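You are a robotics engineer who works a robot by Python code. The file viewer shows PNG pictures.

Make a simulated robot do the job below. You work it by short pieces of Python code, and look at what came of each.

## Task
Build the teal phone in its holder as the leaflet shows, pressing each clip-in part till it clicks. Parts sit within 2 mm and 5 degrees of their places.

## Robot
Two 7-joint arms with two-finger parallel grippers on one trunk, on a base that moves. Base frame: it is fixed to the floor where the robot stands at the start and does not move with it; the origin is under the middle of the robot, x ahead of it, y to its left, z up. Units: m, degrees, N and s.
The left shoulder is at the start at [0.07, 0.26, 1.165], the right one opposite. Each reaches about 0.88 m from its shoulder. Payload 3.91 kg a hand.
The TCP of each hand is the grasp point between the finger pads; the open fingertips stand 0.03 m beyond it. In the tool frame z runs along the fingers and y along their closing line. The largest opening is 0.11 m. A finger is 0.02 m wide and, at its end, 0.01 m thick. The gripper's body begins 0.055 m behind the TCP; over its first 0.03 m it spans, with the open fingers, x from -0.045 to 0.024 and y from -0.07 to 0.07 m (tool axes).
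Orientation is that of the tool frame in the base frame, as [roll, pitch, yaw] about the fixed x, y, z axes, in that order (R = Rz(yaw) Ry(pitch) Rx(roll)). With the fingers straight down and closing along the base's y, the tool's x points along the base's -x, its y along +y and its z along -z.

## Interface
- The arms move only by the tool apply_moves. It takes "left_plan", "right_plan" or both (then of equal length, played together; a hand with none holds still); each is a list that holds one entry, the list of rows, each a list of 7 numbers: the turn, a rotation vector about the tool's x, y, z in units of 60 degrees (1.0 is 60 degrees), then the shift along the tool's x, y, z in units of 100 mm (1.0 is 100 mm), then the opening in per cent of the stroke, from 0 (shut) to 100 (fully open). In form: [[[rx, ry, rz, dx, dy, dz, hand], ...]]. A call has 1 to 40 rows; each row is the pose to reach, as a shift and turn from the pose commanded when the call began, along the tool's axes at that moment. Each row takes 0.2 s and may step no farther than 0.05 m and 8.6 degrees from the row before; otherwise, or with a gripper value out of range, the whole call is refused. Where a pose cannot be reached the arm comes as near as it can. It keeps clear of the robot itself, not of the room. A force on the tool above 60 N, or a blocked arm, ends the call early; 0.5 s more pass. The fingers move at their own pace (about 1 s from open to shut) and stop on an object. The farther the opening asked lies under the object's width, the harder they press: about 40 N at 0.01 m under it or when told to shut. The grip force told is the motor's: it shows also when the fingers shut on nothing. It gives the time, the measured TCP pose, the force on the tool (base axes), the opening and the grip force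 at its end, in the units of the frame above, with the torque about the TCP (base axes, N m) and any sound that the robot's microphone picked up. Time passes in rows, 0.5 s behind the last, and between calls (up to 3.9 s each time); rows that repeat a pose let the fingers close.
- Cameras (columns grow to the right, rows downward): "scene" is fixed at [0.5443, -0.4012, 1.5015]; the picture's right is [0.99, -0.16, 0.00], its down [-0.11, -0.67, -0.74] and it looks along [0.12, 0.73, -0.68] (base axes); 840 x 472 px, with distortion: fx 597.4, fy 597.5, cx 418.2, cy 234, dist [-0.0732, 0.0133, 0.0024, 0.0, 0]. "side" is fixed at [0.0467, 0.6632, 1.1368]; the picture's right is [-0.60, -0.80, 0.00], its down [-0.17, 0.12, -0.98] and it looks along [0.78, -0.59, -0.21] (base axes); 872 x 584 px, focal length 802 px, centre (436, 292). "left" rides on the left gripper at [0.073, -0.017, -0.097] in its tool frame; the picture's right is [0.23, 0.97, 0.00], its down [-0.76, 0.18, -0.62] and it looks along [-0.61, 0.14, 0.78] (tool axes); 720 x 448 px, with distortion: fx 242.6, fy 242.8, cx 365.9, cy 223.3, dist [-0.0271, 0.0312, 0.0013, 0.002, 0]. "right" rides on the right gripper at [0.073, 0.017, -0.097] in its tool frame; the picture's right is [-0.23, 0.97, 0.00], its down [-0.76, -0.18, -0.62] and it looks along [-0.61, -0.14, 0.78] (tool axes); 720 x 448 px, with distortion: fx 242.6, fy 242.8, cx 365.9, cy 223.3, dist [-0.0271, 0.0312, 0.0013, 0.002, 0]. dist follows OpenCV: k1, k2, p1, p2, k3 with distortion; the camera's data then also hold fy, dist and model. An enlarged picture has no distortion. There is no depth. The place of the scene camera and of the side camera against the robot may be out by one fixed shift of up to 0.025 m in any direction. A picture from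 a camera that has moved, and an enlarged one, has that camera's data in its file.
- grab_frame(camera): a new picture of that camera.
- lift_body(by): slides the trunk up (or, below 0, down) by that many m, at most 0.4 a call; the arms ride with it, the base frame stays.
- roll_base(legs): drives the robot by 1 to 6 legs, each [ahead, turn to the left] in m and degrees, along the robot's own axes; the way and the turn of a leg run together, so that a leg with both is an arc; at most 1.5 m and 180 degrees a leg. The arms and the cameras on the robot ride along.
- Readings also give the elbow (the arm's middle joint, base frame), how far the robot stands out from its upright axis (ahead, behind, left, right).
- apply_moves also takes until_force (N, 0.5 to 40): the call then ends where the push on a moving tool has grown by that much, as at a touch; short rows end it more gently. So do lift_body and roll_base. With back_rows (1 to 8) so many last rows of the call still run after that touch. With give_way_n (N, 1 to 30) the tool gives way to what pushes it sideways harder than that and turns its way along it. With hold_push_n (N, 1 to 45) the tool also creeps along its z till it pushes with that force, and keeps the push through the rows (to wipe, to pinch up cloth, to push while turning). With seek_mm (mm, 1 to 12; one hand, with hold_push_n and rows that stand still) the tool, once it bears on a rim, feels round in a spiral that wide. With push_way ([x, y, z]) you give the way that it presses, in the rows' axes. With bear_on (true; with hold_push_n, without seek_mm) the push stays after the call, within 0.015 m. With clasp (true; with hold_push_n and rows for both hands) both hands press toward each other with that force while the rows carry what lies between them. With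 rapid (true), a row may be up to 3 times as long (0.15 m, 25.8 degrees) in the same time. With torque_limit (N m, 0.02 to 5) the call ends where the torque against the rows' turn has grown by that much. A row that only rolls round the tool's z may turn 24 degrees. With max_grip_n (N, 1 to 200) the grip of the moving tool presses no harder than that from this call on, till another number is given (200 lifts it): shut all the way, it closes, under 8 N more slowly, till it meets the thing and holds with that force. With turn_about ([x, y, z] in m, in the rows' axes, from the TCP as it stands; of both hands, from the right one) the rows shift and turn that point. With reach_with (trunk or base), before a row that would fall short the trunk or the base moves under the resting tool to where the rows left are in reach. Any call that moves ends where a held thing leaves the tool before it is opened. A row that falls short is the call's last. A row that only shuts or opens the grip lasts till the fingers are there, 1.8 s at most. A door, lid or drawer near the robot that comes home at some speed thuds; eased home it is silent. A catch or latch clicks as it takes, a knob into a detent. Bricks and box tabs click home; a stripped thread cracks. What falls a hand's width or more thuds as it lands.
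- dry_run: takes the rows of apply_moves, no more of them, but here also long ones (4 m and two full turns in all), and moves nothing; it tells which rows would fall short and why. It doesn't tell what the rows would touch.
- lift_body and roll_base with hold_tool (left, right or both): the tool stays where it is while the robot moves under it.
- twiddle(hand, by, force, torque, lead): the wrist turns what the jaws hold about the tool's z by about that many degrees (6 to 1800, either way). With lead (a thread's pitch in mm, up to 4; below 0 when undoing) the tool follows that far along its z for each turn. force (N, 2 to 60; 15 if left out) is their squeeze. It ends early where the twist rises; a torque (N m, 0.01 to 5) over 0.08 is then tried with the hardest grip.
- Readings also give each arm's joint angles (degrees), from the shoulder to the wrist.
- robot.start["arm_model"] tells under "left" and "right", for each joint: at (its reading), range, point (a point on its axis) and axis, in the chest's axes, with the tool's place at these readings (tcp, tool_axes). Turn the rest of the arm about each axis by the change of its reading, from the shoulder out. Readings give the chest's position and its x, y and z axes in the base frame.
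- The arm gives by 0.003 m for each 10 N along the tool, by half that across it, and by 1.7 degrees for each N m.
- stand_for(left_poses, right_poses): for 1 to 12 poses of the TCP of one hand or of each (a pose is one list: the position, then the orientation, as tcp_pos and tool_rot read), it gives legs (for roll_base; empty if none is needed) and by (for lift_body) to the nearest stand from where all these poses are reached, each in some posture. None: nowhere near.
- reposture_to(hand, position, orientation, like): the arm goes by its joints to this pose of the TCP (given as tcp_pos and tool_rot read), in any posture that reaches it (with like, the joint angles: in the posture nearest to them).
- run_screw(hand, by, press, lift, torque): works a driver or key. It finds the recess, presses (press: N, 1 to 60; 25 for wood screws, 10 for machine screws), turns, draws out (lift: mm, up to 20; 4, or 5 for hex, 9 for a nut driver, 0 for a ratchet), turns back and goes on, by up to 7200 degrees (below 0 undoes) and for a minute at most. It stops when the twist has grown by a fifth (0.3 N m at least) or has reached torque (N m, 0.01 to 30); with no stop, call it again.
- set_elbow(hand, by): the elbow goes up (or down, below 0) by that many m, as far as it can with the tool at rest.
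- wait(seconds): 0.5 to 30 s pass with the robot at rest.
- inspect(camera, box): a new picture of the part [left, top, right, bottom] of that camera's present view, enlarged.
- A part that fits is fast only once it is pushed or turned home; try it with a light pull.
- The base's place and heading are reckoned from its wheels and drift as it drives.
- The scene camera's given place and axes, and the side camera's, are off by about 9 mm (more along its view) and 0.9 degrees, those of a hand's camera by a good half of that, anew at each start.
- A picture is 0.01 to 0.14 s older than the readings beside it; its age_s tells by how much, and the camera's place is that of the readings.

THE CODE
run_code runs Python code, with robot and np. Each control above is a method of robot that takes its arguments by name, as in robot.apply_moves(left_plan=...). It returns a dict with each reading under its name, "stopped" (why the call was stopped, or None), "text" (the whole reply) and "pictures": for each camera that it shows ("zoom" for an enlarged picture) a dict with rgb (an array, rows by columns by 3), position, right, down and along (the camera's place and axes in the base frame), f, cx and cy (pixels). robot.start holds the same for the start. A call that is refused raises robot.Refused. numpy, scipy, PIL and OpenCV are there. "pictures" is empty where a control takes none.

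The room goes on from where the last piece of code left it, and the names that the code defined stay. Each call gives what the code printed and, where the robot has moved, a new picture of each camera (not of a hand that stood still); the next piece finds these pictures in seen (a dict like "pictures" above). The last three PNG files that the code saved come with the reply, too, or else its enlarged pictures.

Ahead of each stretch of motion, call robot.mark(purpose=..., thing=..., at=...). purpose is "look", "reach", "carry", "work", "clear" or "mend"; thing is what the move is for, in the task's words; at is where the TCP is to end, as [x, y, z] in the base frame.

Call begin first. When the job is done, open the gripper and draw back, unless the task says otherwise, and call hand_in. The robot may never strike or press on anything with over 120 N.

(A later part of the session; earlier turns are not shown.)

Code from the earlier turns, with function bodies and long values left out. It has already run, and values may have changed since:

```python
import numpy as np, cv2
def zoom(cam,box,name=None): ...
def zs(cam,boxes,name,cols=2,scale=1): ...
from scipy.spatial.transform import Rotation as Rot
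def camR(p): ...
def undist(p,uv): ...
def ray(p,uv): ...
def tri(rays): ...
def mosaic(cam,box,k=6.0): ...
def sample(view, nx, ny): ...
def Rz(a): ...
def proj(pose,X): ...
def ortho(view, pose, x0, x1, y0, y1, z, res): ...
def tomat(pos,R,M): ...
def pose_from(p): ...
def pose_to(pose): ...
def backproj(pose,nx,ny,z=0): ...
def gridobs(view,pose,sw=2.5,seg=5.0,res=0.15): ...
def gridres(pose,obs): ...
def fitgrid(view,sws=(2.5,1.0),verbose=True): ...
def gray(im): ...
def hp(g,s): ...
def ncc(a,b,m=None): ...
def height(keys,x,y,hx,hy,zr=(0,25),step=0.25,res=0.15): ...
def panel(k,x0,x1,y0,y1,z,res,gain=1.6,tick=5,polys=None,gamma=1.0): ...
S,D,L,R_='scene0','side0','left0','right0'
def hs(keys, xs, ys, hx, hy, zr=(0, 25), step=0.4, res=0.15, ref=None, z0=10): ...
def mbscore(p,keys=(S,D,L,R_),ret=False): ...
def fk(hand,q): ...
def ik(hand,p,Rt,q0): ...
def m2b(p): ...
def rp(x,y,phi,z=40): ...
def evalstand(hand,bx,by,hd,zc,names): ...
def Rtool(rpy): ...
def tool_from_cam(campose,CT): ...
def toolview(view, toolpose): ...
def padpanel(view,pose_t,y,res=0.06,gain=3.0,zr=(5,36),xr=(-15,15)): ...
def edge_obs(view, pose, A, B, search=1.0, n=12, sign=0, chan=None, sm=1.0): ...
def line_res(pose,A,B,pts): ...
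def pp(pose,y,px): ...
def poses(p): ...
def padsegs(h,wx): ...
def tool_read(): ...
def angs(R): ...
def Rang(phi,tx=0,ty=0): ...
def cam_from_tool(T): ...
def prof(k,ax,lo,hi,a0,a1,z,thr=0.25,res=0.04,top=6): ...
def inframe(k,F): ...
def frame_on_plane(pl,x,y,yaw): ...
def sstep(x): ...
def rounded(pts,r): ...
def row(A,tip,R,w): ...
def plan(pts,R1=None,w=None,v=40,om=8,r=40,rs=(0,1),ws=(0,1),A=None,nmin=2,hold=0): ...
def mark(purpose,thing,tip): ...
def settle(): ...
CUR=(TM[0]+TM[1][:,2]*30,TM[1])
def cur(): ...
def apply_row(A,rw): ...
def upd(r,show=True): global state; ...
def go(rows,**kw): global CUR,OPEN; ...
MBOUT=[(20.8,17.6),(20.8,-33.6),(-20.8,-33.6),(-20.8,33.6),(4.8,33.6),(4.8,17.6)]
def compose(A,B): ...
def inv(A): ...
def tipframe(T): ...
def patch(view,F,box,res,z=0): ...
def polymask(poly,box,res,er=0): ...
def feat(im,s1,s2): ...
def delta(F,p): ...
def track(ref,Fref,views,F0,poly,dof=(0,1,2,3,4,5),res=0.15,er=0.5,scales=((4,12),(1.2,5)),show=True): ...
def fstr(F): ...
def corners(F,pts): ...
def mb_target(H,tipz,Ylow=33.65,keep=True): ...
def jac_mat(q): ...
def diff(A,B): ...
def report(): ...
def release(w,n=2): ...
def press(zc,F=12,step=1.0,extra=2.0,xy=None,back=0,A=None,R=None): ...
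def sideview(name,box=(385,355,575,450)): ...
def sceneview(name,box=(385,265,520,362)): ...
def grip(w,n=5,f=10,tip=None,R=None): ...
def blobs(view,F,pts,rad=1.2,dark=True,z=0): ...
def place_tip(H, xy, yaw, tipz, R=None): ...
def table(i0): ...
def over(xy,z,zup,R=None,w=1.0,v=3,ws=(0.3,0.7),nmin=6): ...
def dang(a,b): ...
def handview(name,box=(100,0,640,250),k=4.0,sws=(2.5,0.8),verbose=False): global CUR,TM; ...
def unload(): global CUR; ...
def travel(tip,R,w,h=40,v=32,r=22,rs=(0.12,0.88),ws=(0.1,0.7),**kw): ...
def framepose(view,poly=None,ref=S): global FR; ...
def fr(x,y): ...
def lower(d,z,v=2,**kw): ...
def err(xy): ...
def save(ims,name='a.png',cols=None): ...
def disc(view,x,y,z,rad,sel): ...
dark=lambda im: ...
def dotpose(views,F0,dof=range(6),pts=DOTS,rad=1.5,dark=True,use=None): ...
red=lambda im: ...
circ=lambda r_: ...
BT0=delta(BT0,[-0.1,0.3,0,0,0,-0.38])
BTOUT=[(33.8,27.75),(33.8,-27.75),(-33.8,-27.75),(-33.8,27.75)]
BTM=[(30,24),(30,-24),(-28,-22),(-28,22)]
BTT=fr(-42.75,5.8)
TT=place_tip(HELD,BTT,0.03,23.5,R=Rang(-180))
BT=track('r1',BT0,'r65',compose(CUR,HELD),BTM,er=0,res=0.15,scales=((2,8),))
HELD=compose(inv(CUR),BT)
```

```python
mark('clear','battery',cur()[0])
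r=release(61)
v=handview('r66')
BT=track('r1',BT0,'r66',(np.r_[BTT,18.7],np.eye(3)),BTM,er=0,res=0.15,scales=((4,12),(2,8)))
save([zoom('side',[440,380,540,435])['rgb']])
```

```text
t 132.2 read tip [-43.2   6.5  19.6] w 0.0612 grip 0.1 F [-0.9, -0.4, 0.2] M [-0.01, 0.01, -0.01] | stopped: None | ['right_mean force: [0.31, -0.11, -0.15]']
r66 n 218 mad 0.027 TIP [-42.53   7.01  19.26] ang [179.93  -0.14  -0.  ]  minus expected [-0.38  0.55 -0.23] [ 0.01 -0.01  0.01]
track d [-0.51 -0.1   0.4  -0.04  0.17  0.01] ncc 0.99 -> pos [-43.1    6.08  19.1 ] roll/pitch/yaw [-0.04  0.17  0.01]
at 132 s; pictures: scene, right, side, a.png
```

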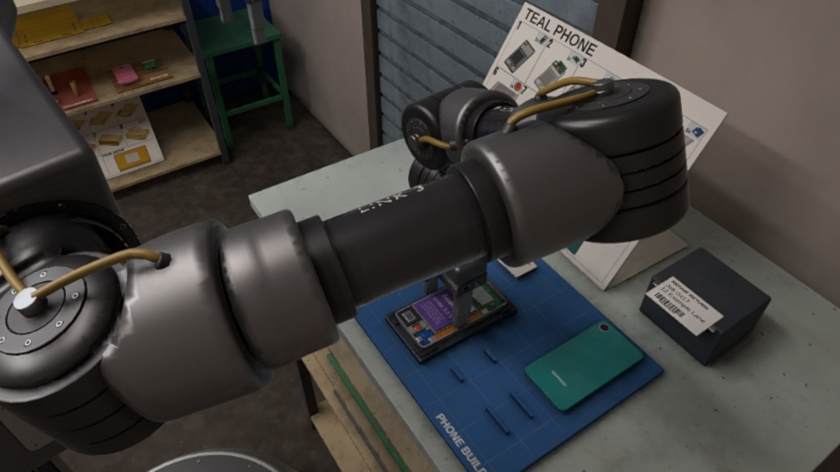

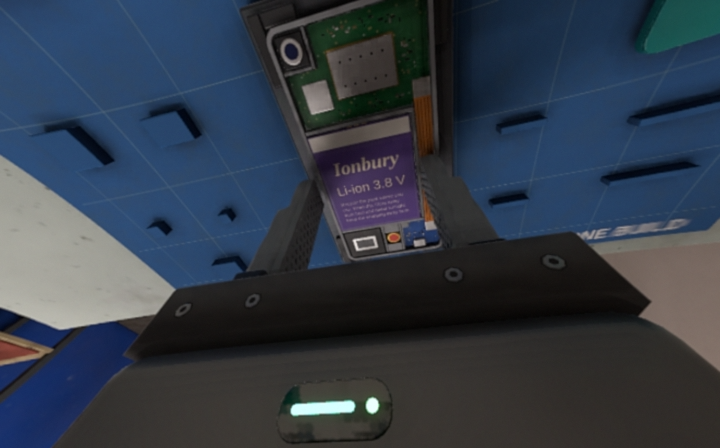

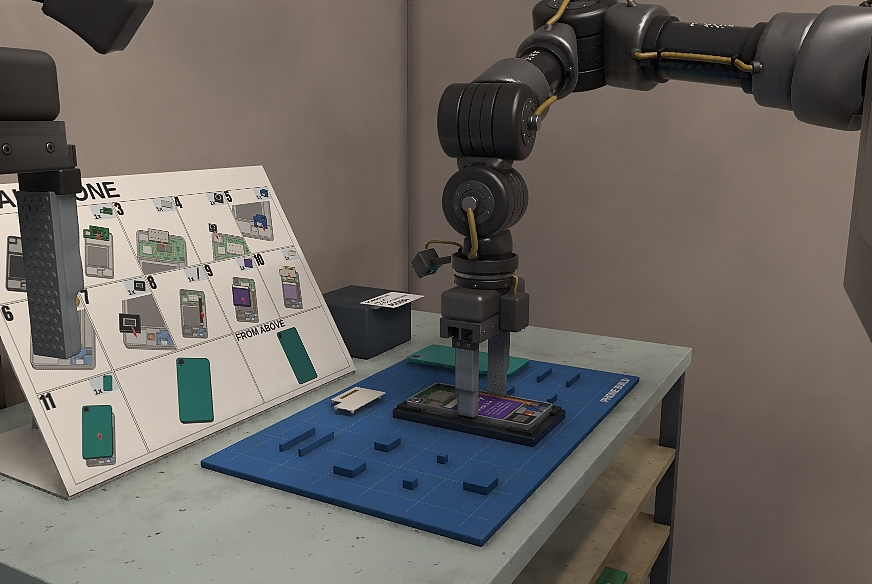

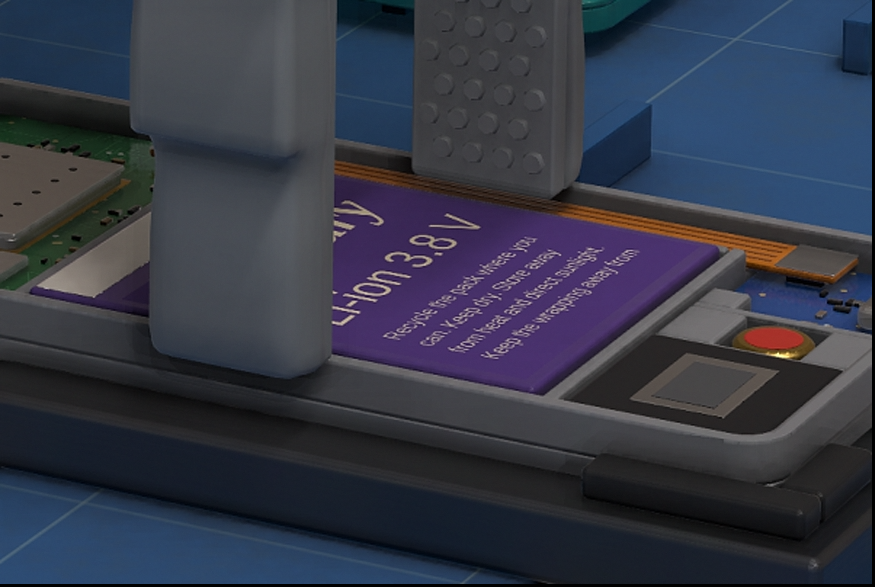

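```python
mark('work','battery',[-42.8,6.2,17.9])
c=cur()[0]; A=cur()
rows=[row(A,[c[0],c[1],z],A[1],w) for z,w in ((21.5,61),(23.5,50),(24.5,25),(24.5,0),(24,0),(23.2,0))]
r=go(rows,max_grip_n=200)
r=press(19.1,16,extra=4)
v=handview('r67')
BT=track('r1',BT0,'r67',(np.r_[BTT,18.0],np.eye(3)),[(30,24),(30,-24),(12,-24),(12,24)],dof=(0,1,2,5),er=0,res=0.15,scales=((4,12),(2,8)))
```

```text
t 134.1 read tip [-41.2   5.4  22.8] w 0.0 grip 28.1 F [0.3, 0.0, 0.5] M [-0.02, 0.0, -0.03] | stopped: None | []
t 136.8 read tip [-40.8   5.1  17.7] w 0.0 grip 27.9 F [1.1, -0.5, 0.9] M [0.0, 0.01, -0.03] | stopped: stopped in row 11 (right hand): the force on the tool changed by as much as was asked; the commanded pose now lies on the row's line, as far along as the tool got | ['heard: snap', "stopped in row 11 (right hand): the force on the tool changed by as much as was asked; the commanded pose now lies on the row's line, as far along as the tool got"]
r67 n 225 mad 0.027 TIP [-41.21   5.42  17.91] ang [179.9   -0.12   0.  ]  minus expected [-0.43  0.33  0.2 ] [-0.14  0.08  0.1 ]
track d [-0.46 -0.36 -0.19  0.    0.   -0.01] ncc 0.92 -> pos [-43.05   5.81  17.81] roll/pitch/yaw [ 0.    0.   -0.01]
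at 137 s; pictures: scene, right, side, a.png
```

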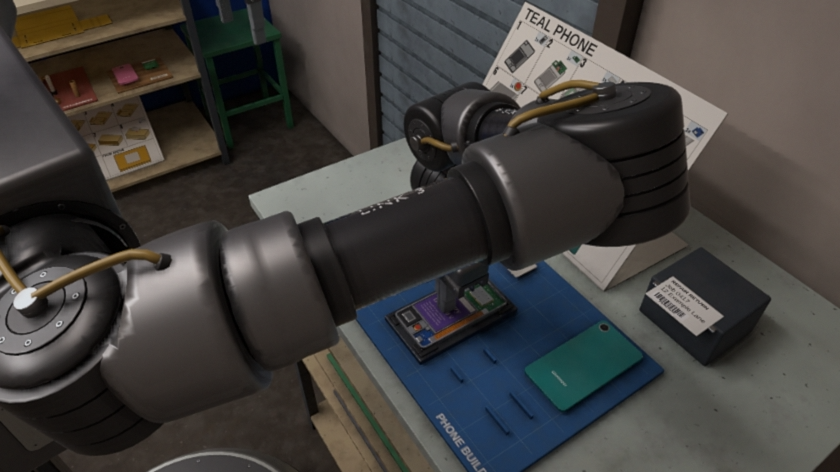

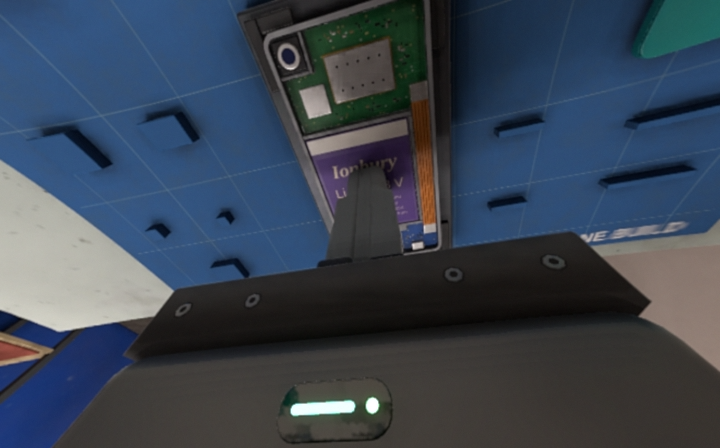

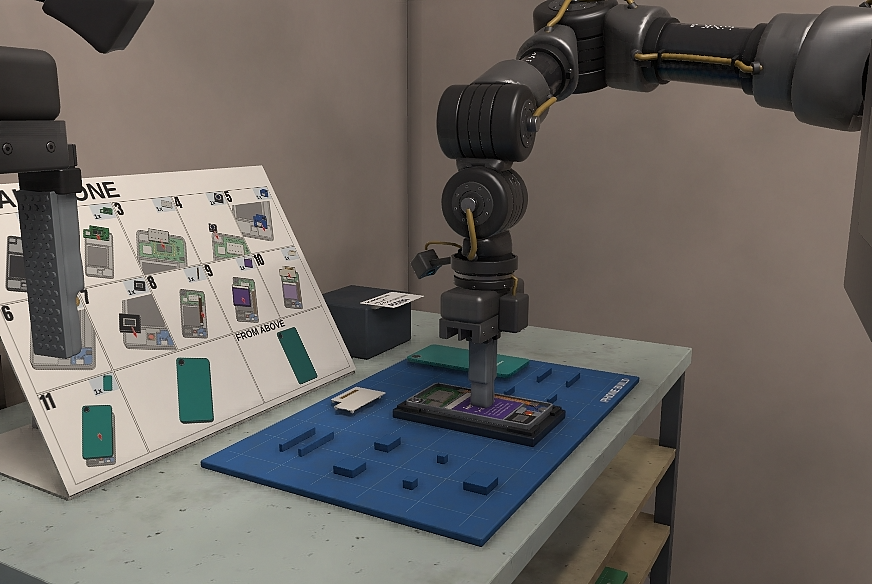

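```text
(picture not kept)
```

```python
PL0=(np.array([105.0,35.2,9.15]),np.eye(3))
for nm,args in dict(xpL=(0,18,24,0,14,0),xpR=(0,18,24,-30,-16,0),xmL=(0,-24,-18,8,24,0),xmR=(0,-24,-18,-20,-4,0),yp=(1,31,37,-14,-2,0),ymN=(1,-37,-31,-12,0,0),ymF=(1,-37,-31,2,12,0),nx=(0,2,8,21,28,0),ny=(1,15,21,8,14,0)).items():
    print(nm,' | '.join(k+': '+prof(inframe(k,PL0),*args,top=2) for k in ('r1','r5',S,D,'r52')))
sideview('s67',(320,375,400,425))
save([panel(inframe(S,PL0),-27,25,-40,40,0,0.12,gain=1.5,tick=2,gamma=0.8),panel(inframe('s67',PL0),-30,25,-36,48,-3.8,0.12,gain=1.5,tick=2,gamma=0.8),zoom('side',[325,380,395,425])['rgb'],panel(inframe(S,PL0),-27,25,-40,40,-3.8,0.12,gain=1.5,tick=2,gamma=0.8)],cols=2)
```

```text
xpL r1: 20.92- | r5: 20.92- | scene0: 20.92- | side0: 20.88- | r52: 
xpR r1: 20.92- | r5: 20.96- | scene0: 21.00- | side0: 20.96- | r52: 
xmL r1: -20.88+ | r5: -21.00+ -20.64+ | scene0: -21.40+ -20.72+ | side0: -22.24+ -20.76+ | r52: 
xmR r1: -20.84+ | r5: -21.00+ -20.64+ | scene0: -21.36+ -20.64+ | side0: -22.20+ -20.76+ | r52: -20.64+
yp r1: 33.64- | r5:  | scene0: 33.52- | side0: 33.68- 35.88- | r52: 
ymN r1: -33.64+ | r5: -33.60+ | scene0: -34.40+ -33.64+ | side0: -33.60+ | r52: -34.72+ -33.64+
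ymF r1: -33.68+ | r5: -33.60+ | scene0: -34.44+ -33.64+ | side0: -33.60+ | r52: -36.52- -36.28-
nx r1: 4.96- | r5: 4.16- 4.92- | scene0: 4.92- | side0: 4.88- | r52: 
ny r1: 17.64- | r5: 17.64- | scene0: 17.52- | side0: 17.64- 19.92- | r52:
at 137 s; pictures: a.png
```

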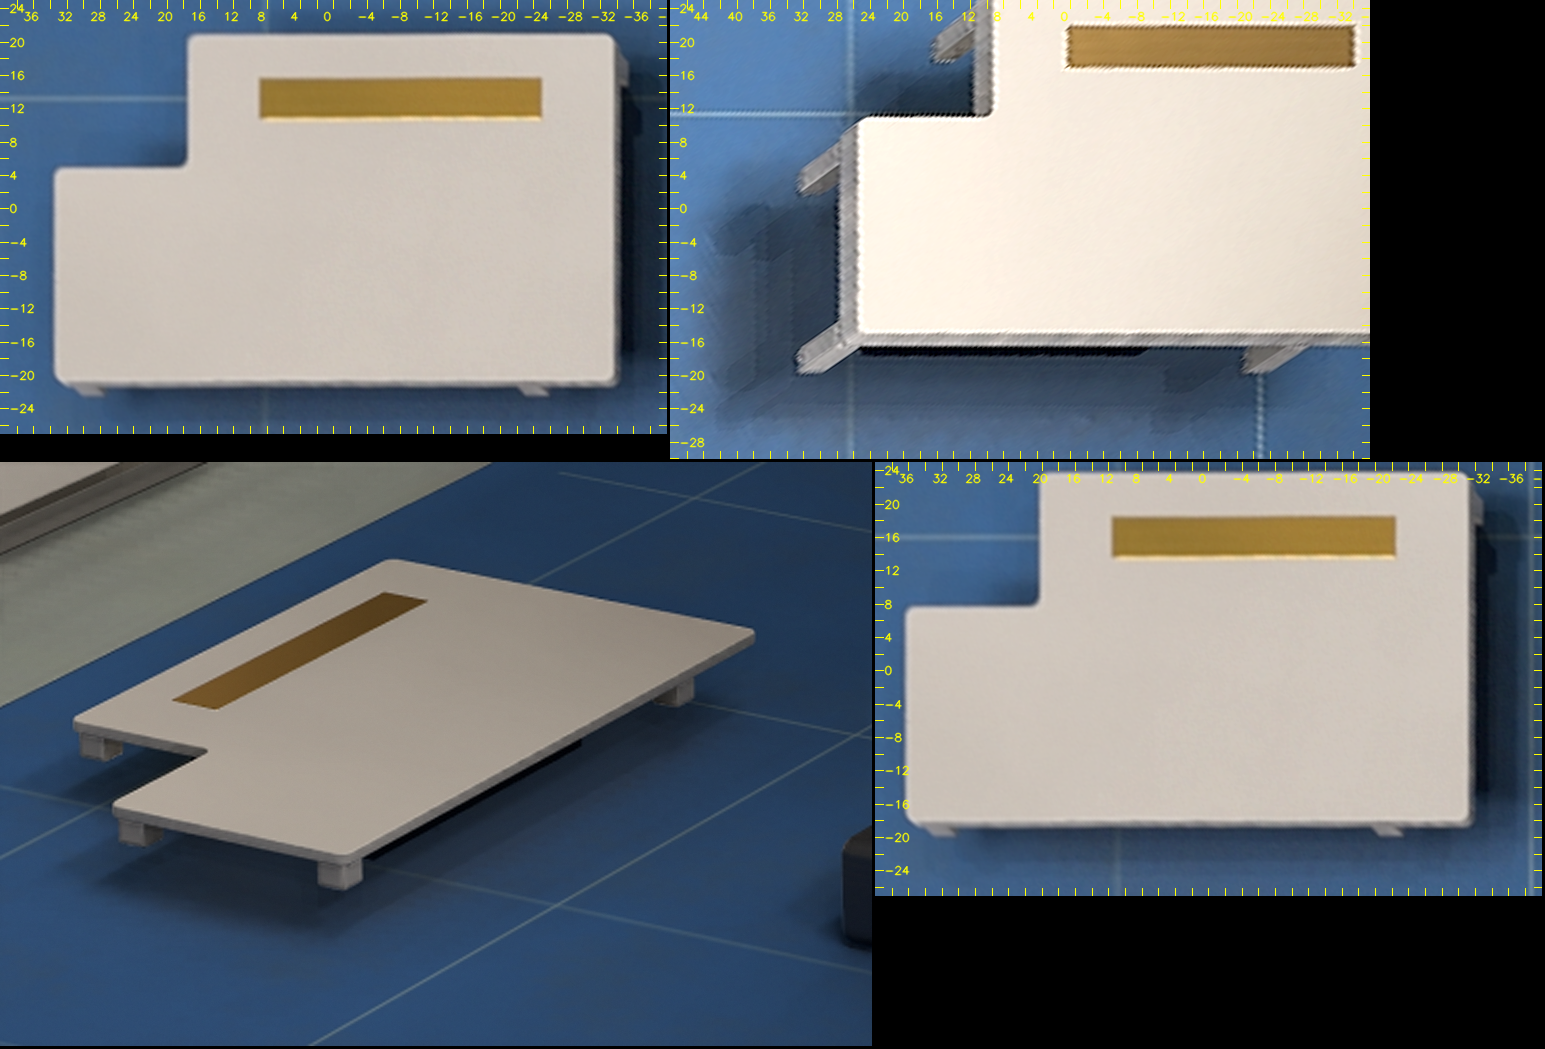

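```python
unload()
PL0=(np.array([105.1,35.2,9.15]),np.eye(3))
mark('reach','beige plate',[99.5,35.2,7.4])
r=travel([99.5,35.2,13],Rang(-180),77,h=38,v=28,ws=(0.1,0.6),max_grip_n=200); upd(robot.wait(seconds=0.5),False)
v=handview('r68',box=(120,0,690,250))
sceneview('c68'); framepose('c68',poly=[(-78,37),(-78,8),(-109,8),(-109,-37),(-111,-37),(-111,39),(-20,39),(-20,34.5),(-78,34.5)])
for nm,args in dict(top=(0,34,40,-20,10,18.4),bot=(0,-110,-103,-20,20,18.4),leftw=(1,32,38,0,15,18.4),leftw2=(1,32,38,-95,-80,18.4),rightw=(1,-38,-32,10,28,18.4),rightw2=(1,-38,-32,-100,-92,18.4)).items():
    print(nm,' | '.join(k+': '+prof(k,*args,top=3) for k in ('r67','c68',S)))
save([panel(inframe('r68',PL0),-27,27,-45,45,0,0.12,gain=1.3,tick=2,gamma=0.8,polys=[MBOUT])])
```

```text
rows 11
t 139.3 read tip [99.  36.7 10.9] w 0.0774 grip 0.1 F [-0.3, 0.6, -0.4] M [0.0, 0.02, -0.01] | stopped: None | []
r68 n 185 mad 0.011 TIP [98.6  36.52 11.92] ang [179.94  -0.15   0.28]  minus expected [-0.9   1.32 -1.08] [-0.06 -0.15  0.28]
track d [-0.05 -0.01  0.    0.    0.   -0.06] ncc 0.82 -> pos [ 0.12  0.39 18.5 ] roll/pitch/yaw [ 0.    0.   -0.03]
top r67: 36.20+ 38.20- | c68: 36.32+ 38.44- | scene0: 36.16+ 38.24-
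bot r67: -103.20+ | c68: -107.76+ -105.88- -105.20+ | scene0: -109.72+ -107.88+ -106.08-
leftw r67: 34.32+ 34.68+ 36.32- | c68: 34.68+ 36.72- | scene0: 34.24+ 36.28-
leftw2 r67: 32.96- 34.76- 36.48- | c68: 33.36- 34.64+ 36.76- | scene0: 34.24+ 36.32-
rightw r67: -35.68+ -33.64- | c68: -35.32+ -33.32- | scene0: -35.76+ -33.76-
rightw2 r67: -35.64+ -33.56- | c68: -35.48+ -33.36- | scene0: -35.84+ -33.76-
at 140 s; pictures: scene, right, side, a.png
```

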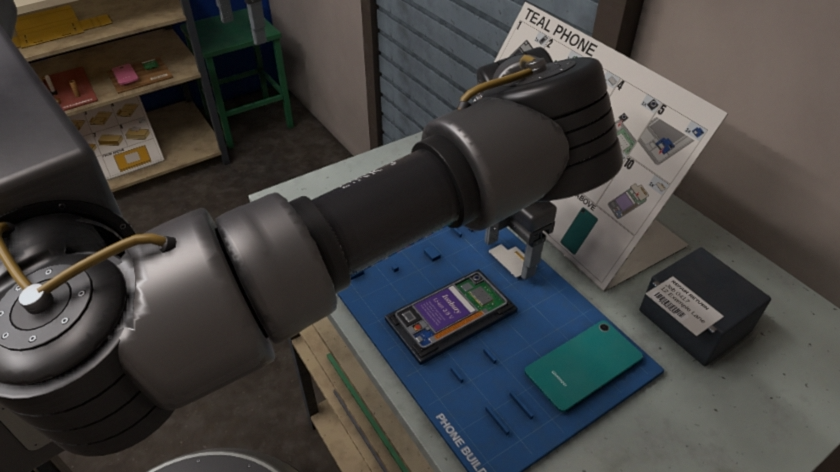

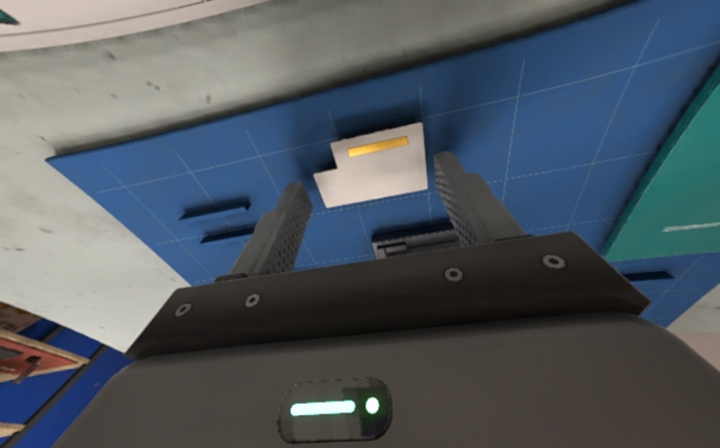

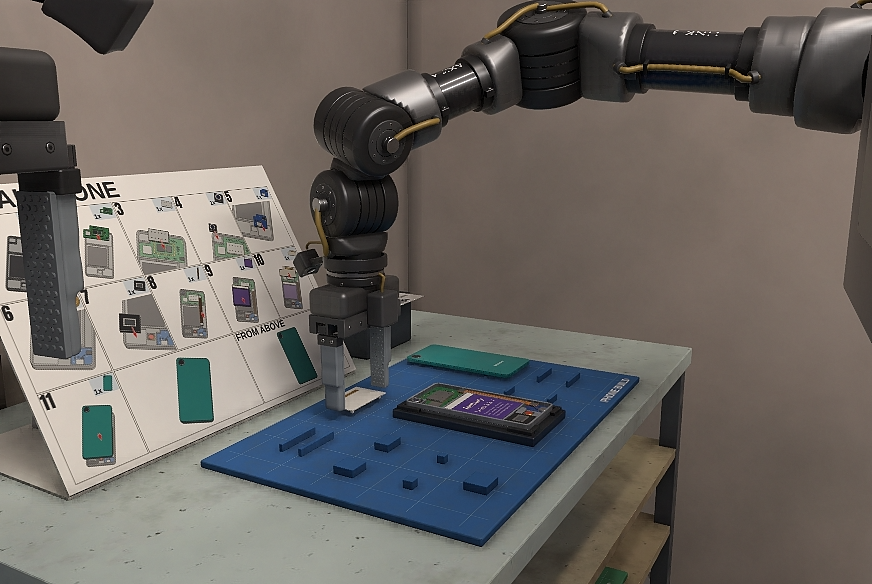

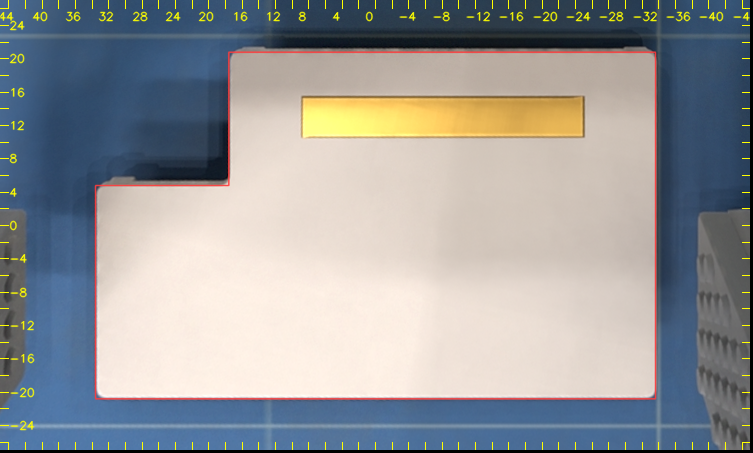

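```python
a=panel('r68',70,140,-15,85,9.15,0.1)
save([a],'a.png')
```

```text
at 140 s; pictures: a.png
```

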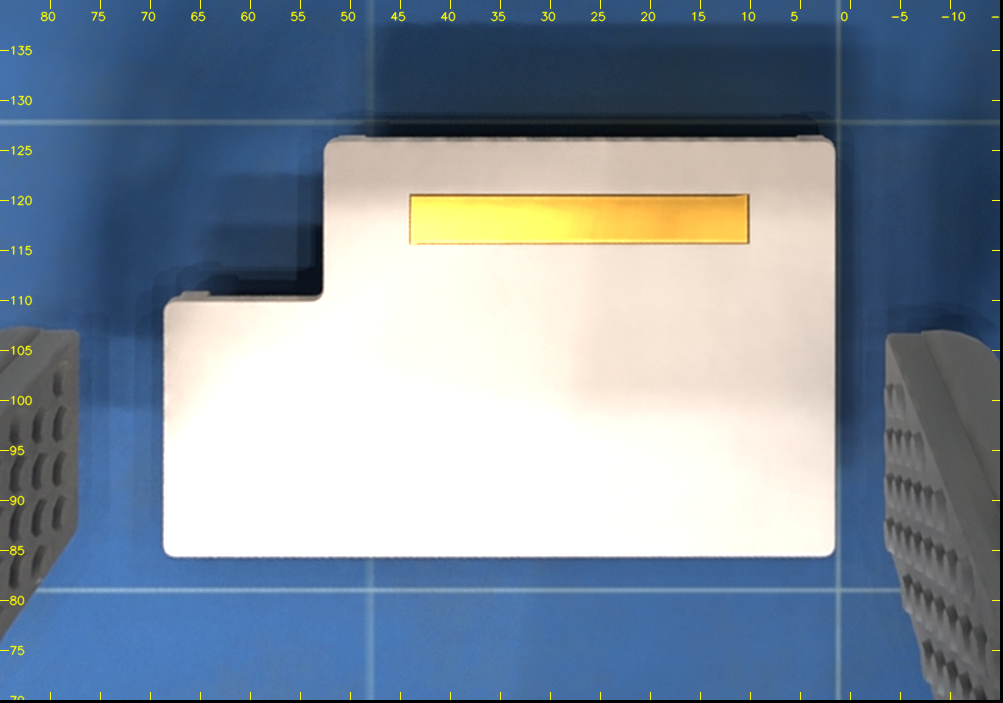

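```python
mark('reach','beige plate',[99.2,35.6,7.4])
r=grip(64.5,n=8,f=8,tip=[99.1,35.6,7.5],R=Rang(-180))
handview('r69')
PLg=track('r68',PL0,'r69',PL0,MBOUT,er=-0.8)
save([panel('r69',70,140,-15,85,9.15,0.1)],'a.png')
```

```text
t 142.1 read tip [98.9 35.   6.1] w 0.0666 grip 7.3 F [0.2, -0.1, 0.2] M [-0.03, -0.01, 0.03] | stopped: None | ['right_mean force: [-0.08, 0.16, 0.45]']
r69 n 171 mad 0.013 TIP [98.86 35.26  7.56] ang [-179.55    0.18   -0.01]  minus expected [-0.24 -0.34  0.06] [ 0.45  0.18 -0.01]
track d [-0.55  0.16  0.09  0.47  0.56  0.32] ncc 0.96 -> pos [104.55  35.36   9.24] roll/pitch/yaw [0.47 0.56 0.32]
at 142 s; pictures: scene, right, side, a.png
```

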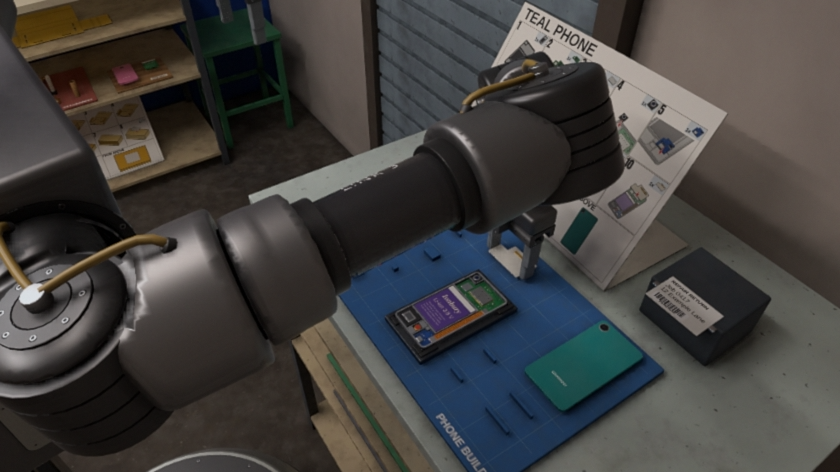

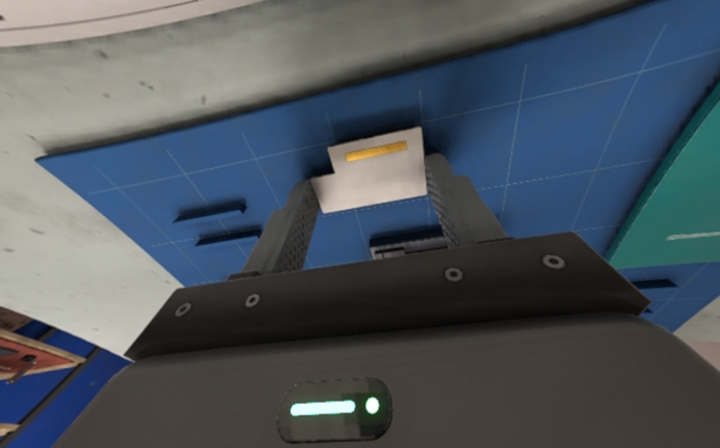

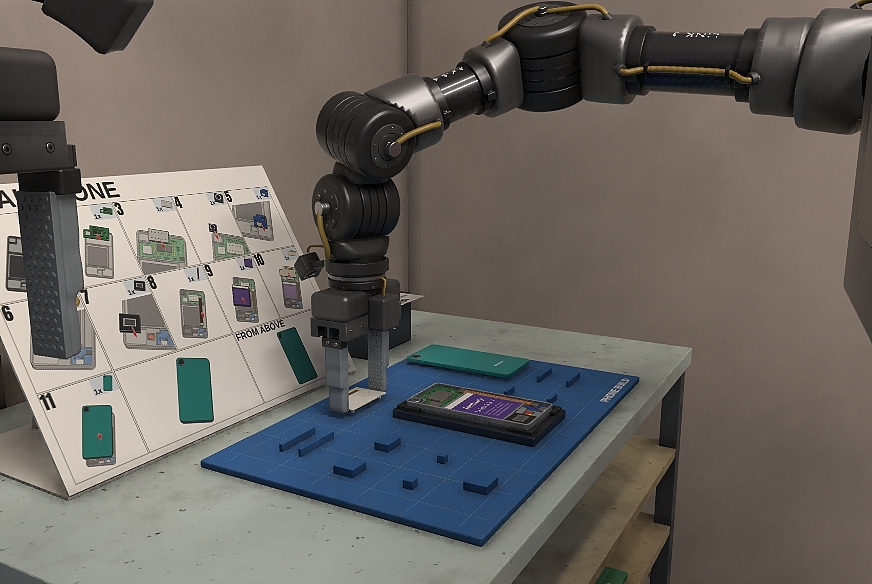

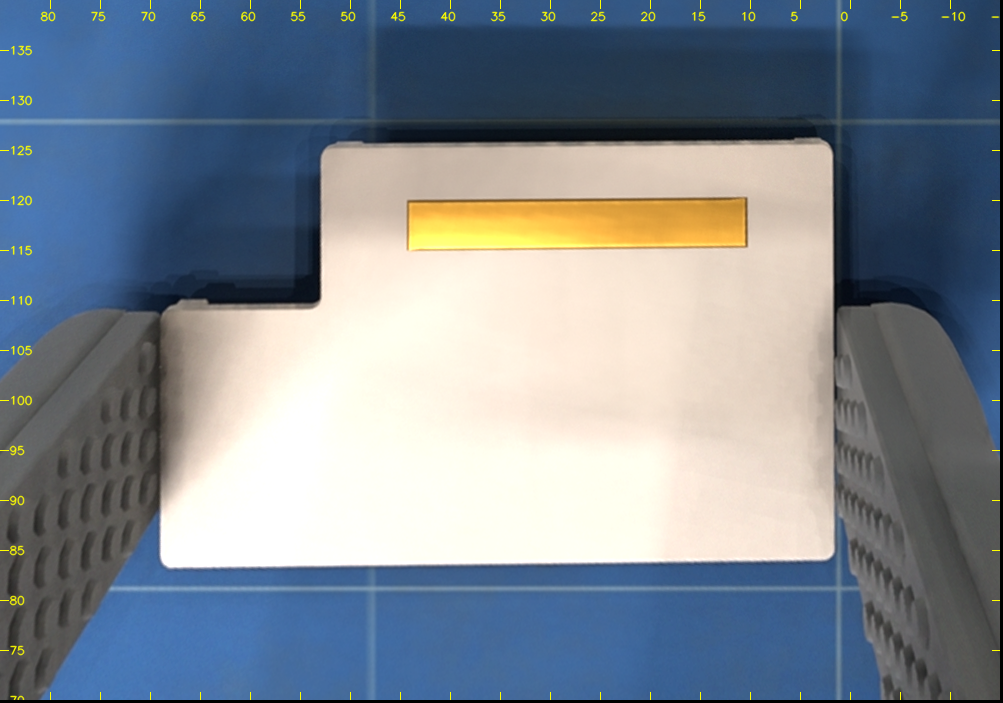

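```python
HELD=compose(inv(CUR),PLg); print(HELD[0])
PLT=np.array(fr(14.9,0.19))[:2]; print(PLT)
tip,R=place_tip(HELD,PLT,0,23.3,R=Rang(-180))
print(tip,angs(R))
mark('carry','beige plate',[tip[0],tip[1],19])
r=travel(tip,R,None,h=36,v=20,r=14)
handview('r70')
F=compose(CUR,HELD)
Fp=track('r68',PL0,'r70',F,MBOUT,er=0.6)
err(PLT)
save([panel('r70',-20,50,-50,50,18.4,0.1)],'a.png')
```

```text
[ 5.68808036 -0.06330078 -1.68525311]
[15.01846306  0.5705469 ]
[ 9.33053587  0.49472169 23.3       ] [-179.8738404    0.           0.       ]
rows 11
t 144.5 read tip [ 9.4  0.2 22.6] w 0.0666 grip 7.2 F [0.0, -0.2, -0.5] M [0.0, 0.0, 0.01] | stopped: None | []
r70 n 240 mad 0.021 TIP [ 9.12  0.86 23.4 ] ang [179.88  -0.25  -0.01]  minus expected [-0.21  0.37  0.1 ] [-0.25 -0.25 -0.01]
track d [ 0.27  0.02  0.64 -0.63 -0.33  0.19] ncc 0.73 -> pos [15.08  0.94 25.72] roll/pitch/yaw [-0.59  0.23 -0.06]
part pos [14.81  0.92 25.09] roll/pitch/yaw [ 0.04  0.57 -0.25] error [-0.21  0.35]
at 145 s; pictures: scene, right, side, a.png
```

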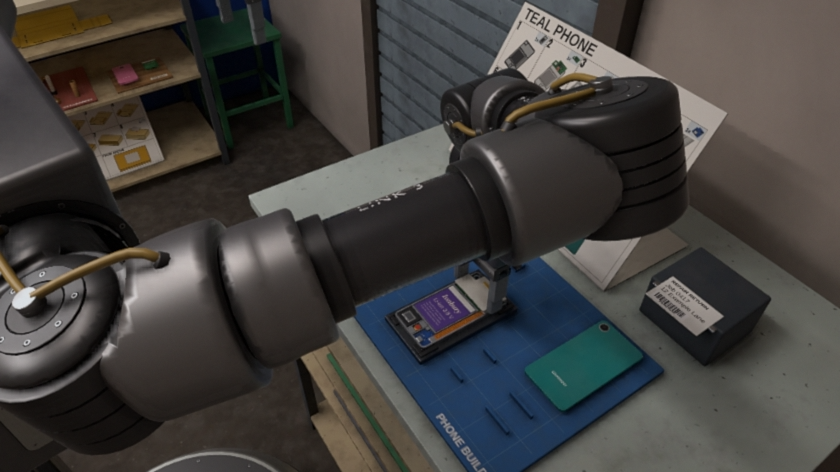

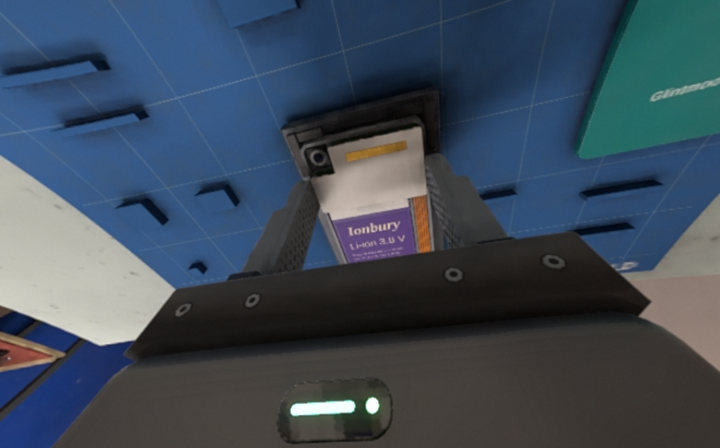

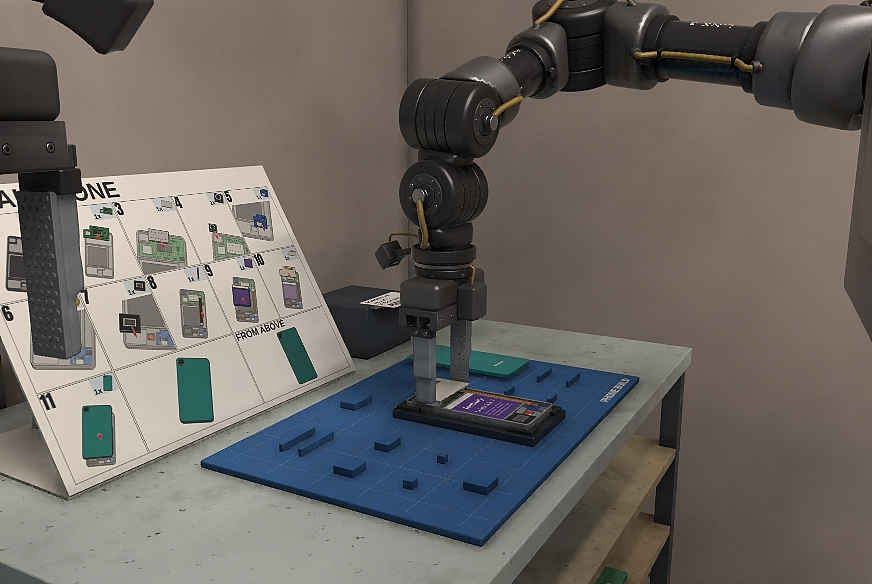

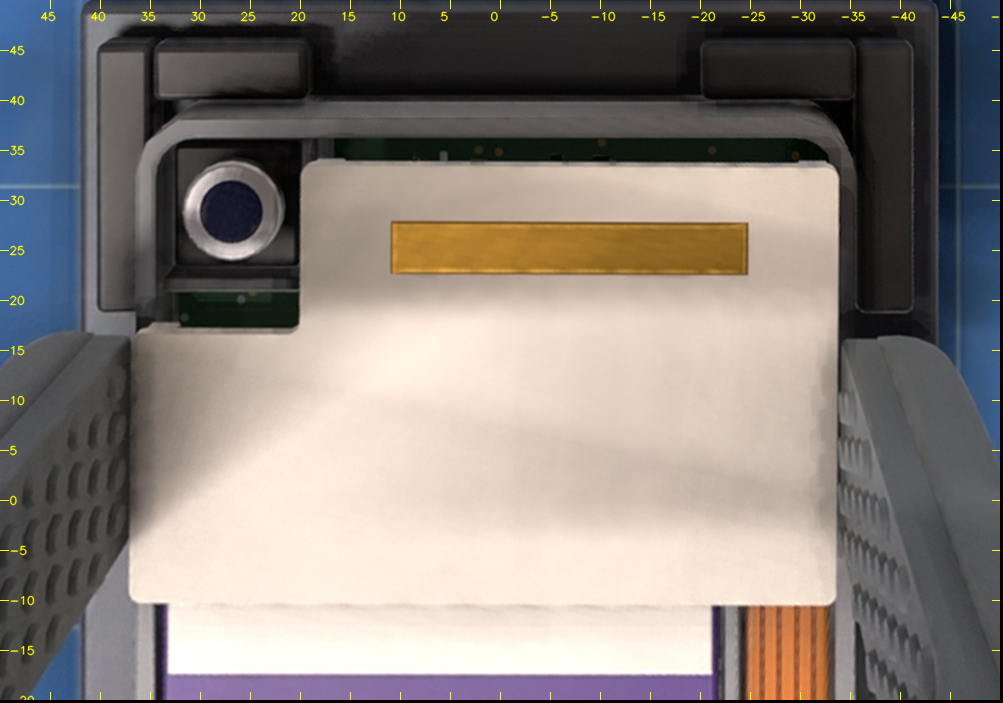

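```python
def pledges(v,F):
    x,y,z=F[0]
    print(' left',prof(v,1,y+31,y+36,x-19,x-14,z,top=3),'| notch',prof(v,1,y+15,y+20,x+8,x+17,z,top=3),'| right',prof(v,1,y-36,y-31,x+6,x+17,z,top=3),'|',prof(v,1,y-36,y-31,x-19,x-14,z,top=3))
    print(' near',prof(v,0,x-23,x-18,y+30,y+32.5,z,top=3),'|',prof(v,0,x-23,x-18,y-31,y-26,z,top=3),'| far',prof(v,0,x+18,x+23,y-27,y+10,z,top=3))
    print(' gold x',prof(v,0,x+8,x+18,y-22,y+6,z,top=3),' y',prof(v,1,y-27,y+11,x+11.5,x+14.5,z,top=4))
for v,F_ in (('r68',PL0),('r69',PLg),('r70',F),('r70',Fp)):
    print(v,fstr(F_)); pledges(v,F_)
print('frame')
for v in ('r70','r67'):
    print(v,'top wall',prof(v,0,33,43,-15,15,18.4),' left',prof(v,1,31,39,23,29,18.4),' left near',prof(v,1,31,39,-30,-14,18.4),' right near',prof(v,1,-39,-31,-30,-14,18.4))
sv=sideview('s70'); save([panel('r70',-45,50,-50,50,18.4,0.1,gain=2.0), zoom('side',[395,365,505,430])['rgb']],'a.png')
```

```text
r68 pos [105.1   35.2    9.15] roll/pitch/yaw [0. 0. 0.]
 left 68.68- | notch 52.68- | right 1.52+ | 1.56+
 near 84.38+ | 84.38+ | far 125.86- 126.34-
 gold x 115.82+ 120.38- 120.66+  y 10.08- 10.36+ 43.88- 44.16+
r69 pos [104.55  35.36   9.24] roll/pitch/yaw [0.47 0.56 0.32]
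 left 68.96- | notch 52.96- | right 1.72+ | 1.64+
 near 83.35+ | 84.03+ | far 125.47- 125.91-
 gold x 115.39+ 119.91- 120.23+  y 10.28- 10.56+ 44.08- 44.36+
r70 pos [14.81  0.92 25.09] roll/pitch/yaw [ 0.04  0.57 -0.25]
 left 34.56- | notch 18.36- | right -32.88+ | -33.72+ -32.64+
 near -5.91+ | -6.11+ | far 35.57- 36.05-
 gold x 25.29- 30.09- 30.37+  y -24.32- -24.00+ 9.52- 9.76+
r70 pos [15.08  0.94 25.72] roll/pitch/yaw [-0.59  0.23 -0.06]
 left 34.34- | notch 18.18- | right -32.78+ | -33.62+ -32.58+
 near -5.48+ | -5.72+ | far 35.80- 36.28-
 gold x 25.56- 30.32- 30.60+  y -24.26- -23.98+ 9.38- 9.66+
frame
r70 top wall 33.40- 33.88- 36.28+ 39.88-  left 31.60- 32.52+ 32.84- 34.48+ 34.88+ 36.52-  left near 33.36- 33.72- 34.56+ 36.44-  right near -35.48+ -33.48- -32.64+ -31.56-
r67 top wall 36.20+ 38.20-  left 31.32- 32.04- 32.40+ 34.28+ 34.64+ 36.32-  left near 33.20- 33.56- 34.36+  right near -35.64+ -33.64- -33.04+ -32.72- -31.56- -31.12+
at 145 s; pictures: a.png
```

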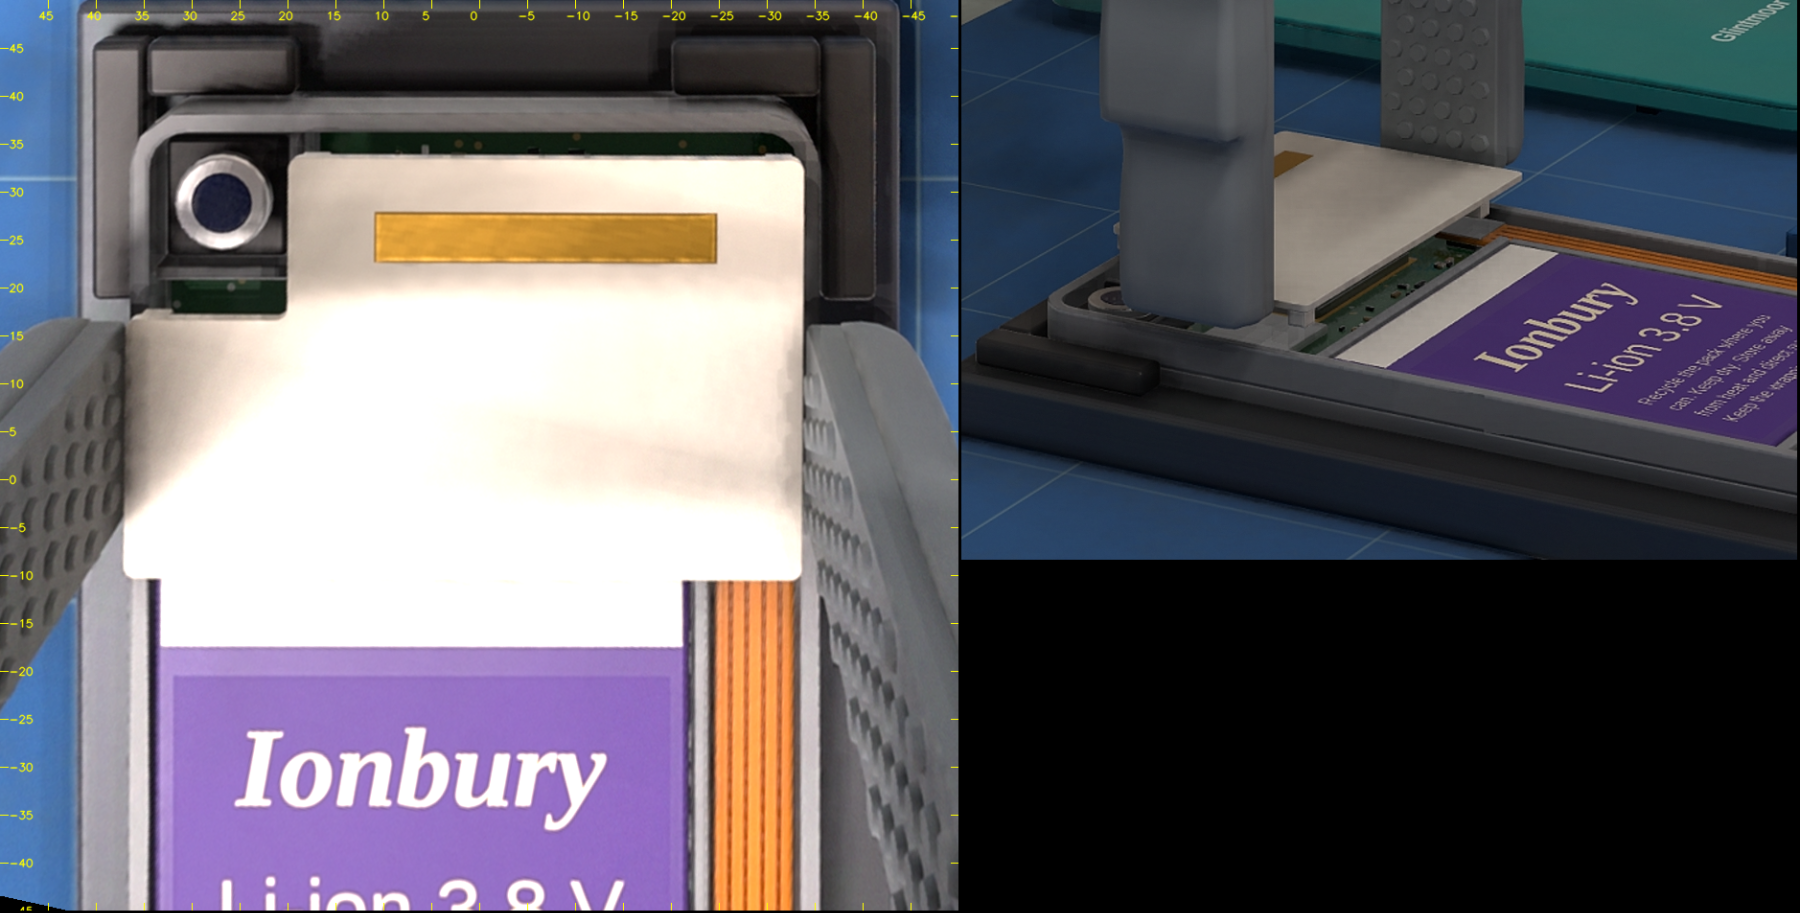

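```python
Fh=(np.array([14.95,0.88,25.4]),Rot.from_euler('xyz',[-0.2,0.4,-0.2],degrees=True).as_matrix())
HELD=compose(inv(CUR),Fh); PLT=np.array([15.08,0.52])
r=lower((0.1,-0.3),19.2,v=1.5)
handview('r71'); e=err(PLT); F=compose(CUR,HELD); pledges('r71',F)
v='r71';print('top wall',prof(v,0,33,43,-15,15,18.4),' left',prof(v,1,31,39,23,29,18.4),' left near',prof(v,1,31,39,-30,-14,18.4),' right near',prof(v,1,-39,-31,-30,-14,18.4))
save([panel('r71',-25,50,-50,50,18.4,0.1,gain=1.6), zoom('side',[395,365,505,430])['rgb']],'a.png')
```

```text
t 145.7 read tip [10.4 -0.3 19.2] w 0.0666 grip 7.4 F [-0.4, 0.1, 0.1] M [-0.01, 0.02, 0.01] | stopped: None | []
r71 n 228 mad 0.021 TIP [ 9.22  0.41 19.16] ang [179.91  -0.2    0.01]  minus expected [-0.   -0.15 -0.04] [0.03 0.05 0.02]
part pos [15.05  0.43 21.16] roll/pitch/yaw [-0.15  0.42 -0.17] error [-0.03 -0.09]
 left 33.99- | notch 17.79- 19.11- | right -35.21+ -33.25+ | -33.09+
 near -7.55- -6.87- -6.03+ | -5.79+ | far 35.89- 36.25- 37.17+
 gold x 25.57- 30.29- 30.61+  y -24.73- 8.99- 9.27+
top wall 35.00- 35.36- 36.28+ 39.96- 40.60-  left 31.60- 32.48+ 32.80- 34.48+ 34.92+ 36.52-  left near 33.36- 33.72- 34.56+ 36.44-  right near -35.48+ -33.48- -32.64+ -31.52-
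at 146 s; pictures: scene, right, side, a.png
```

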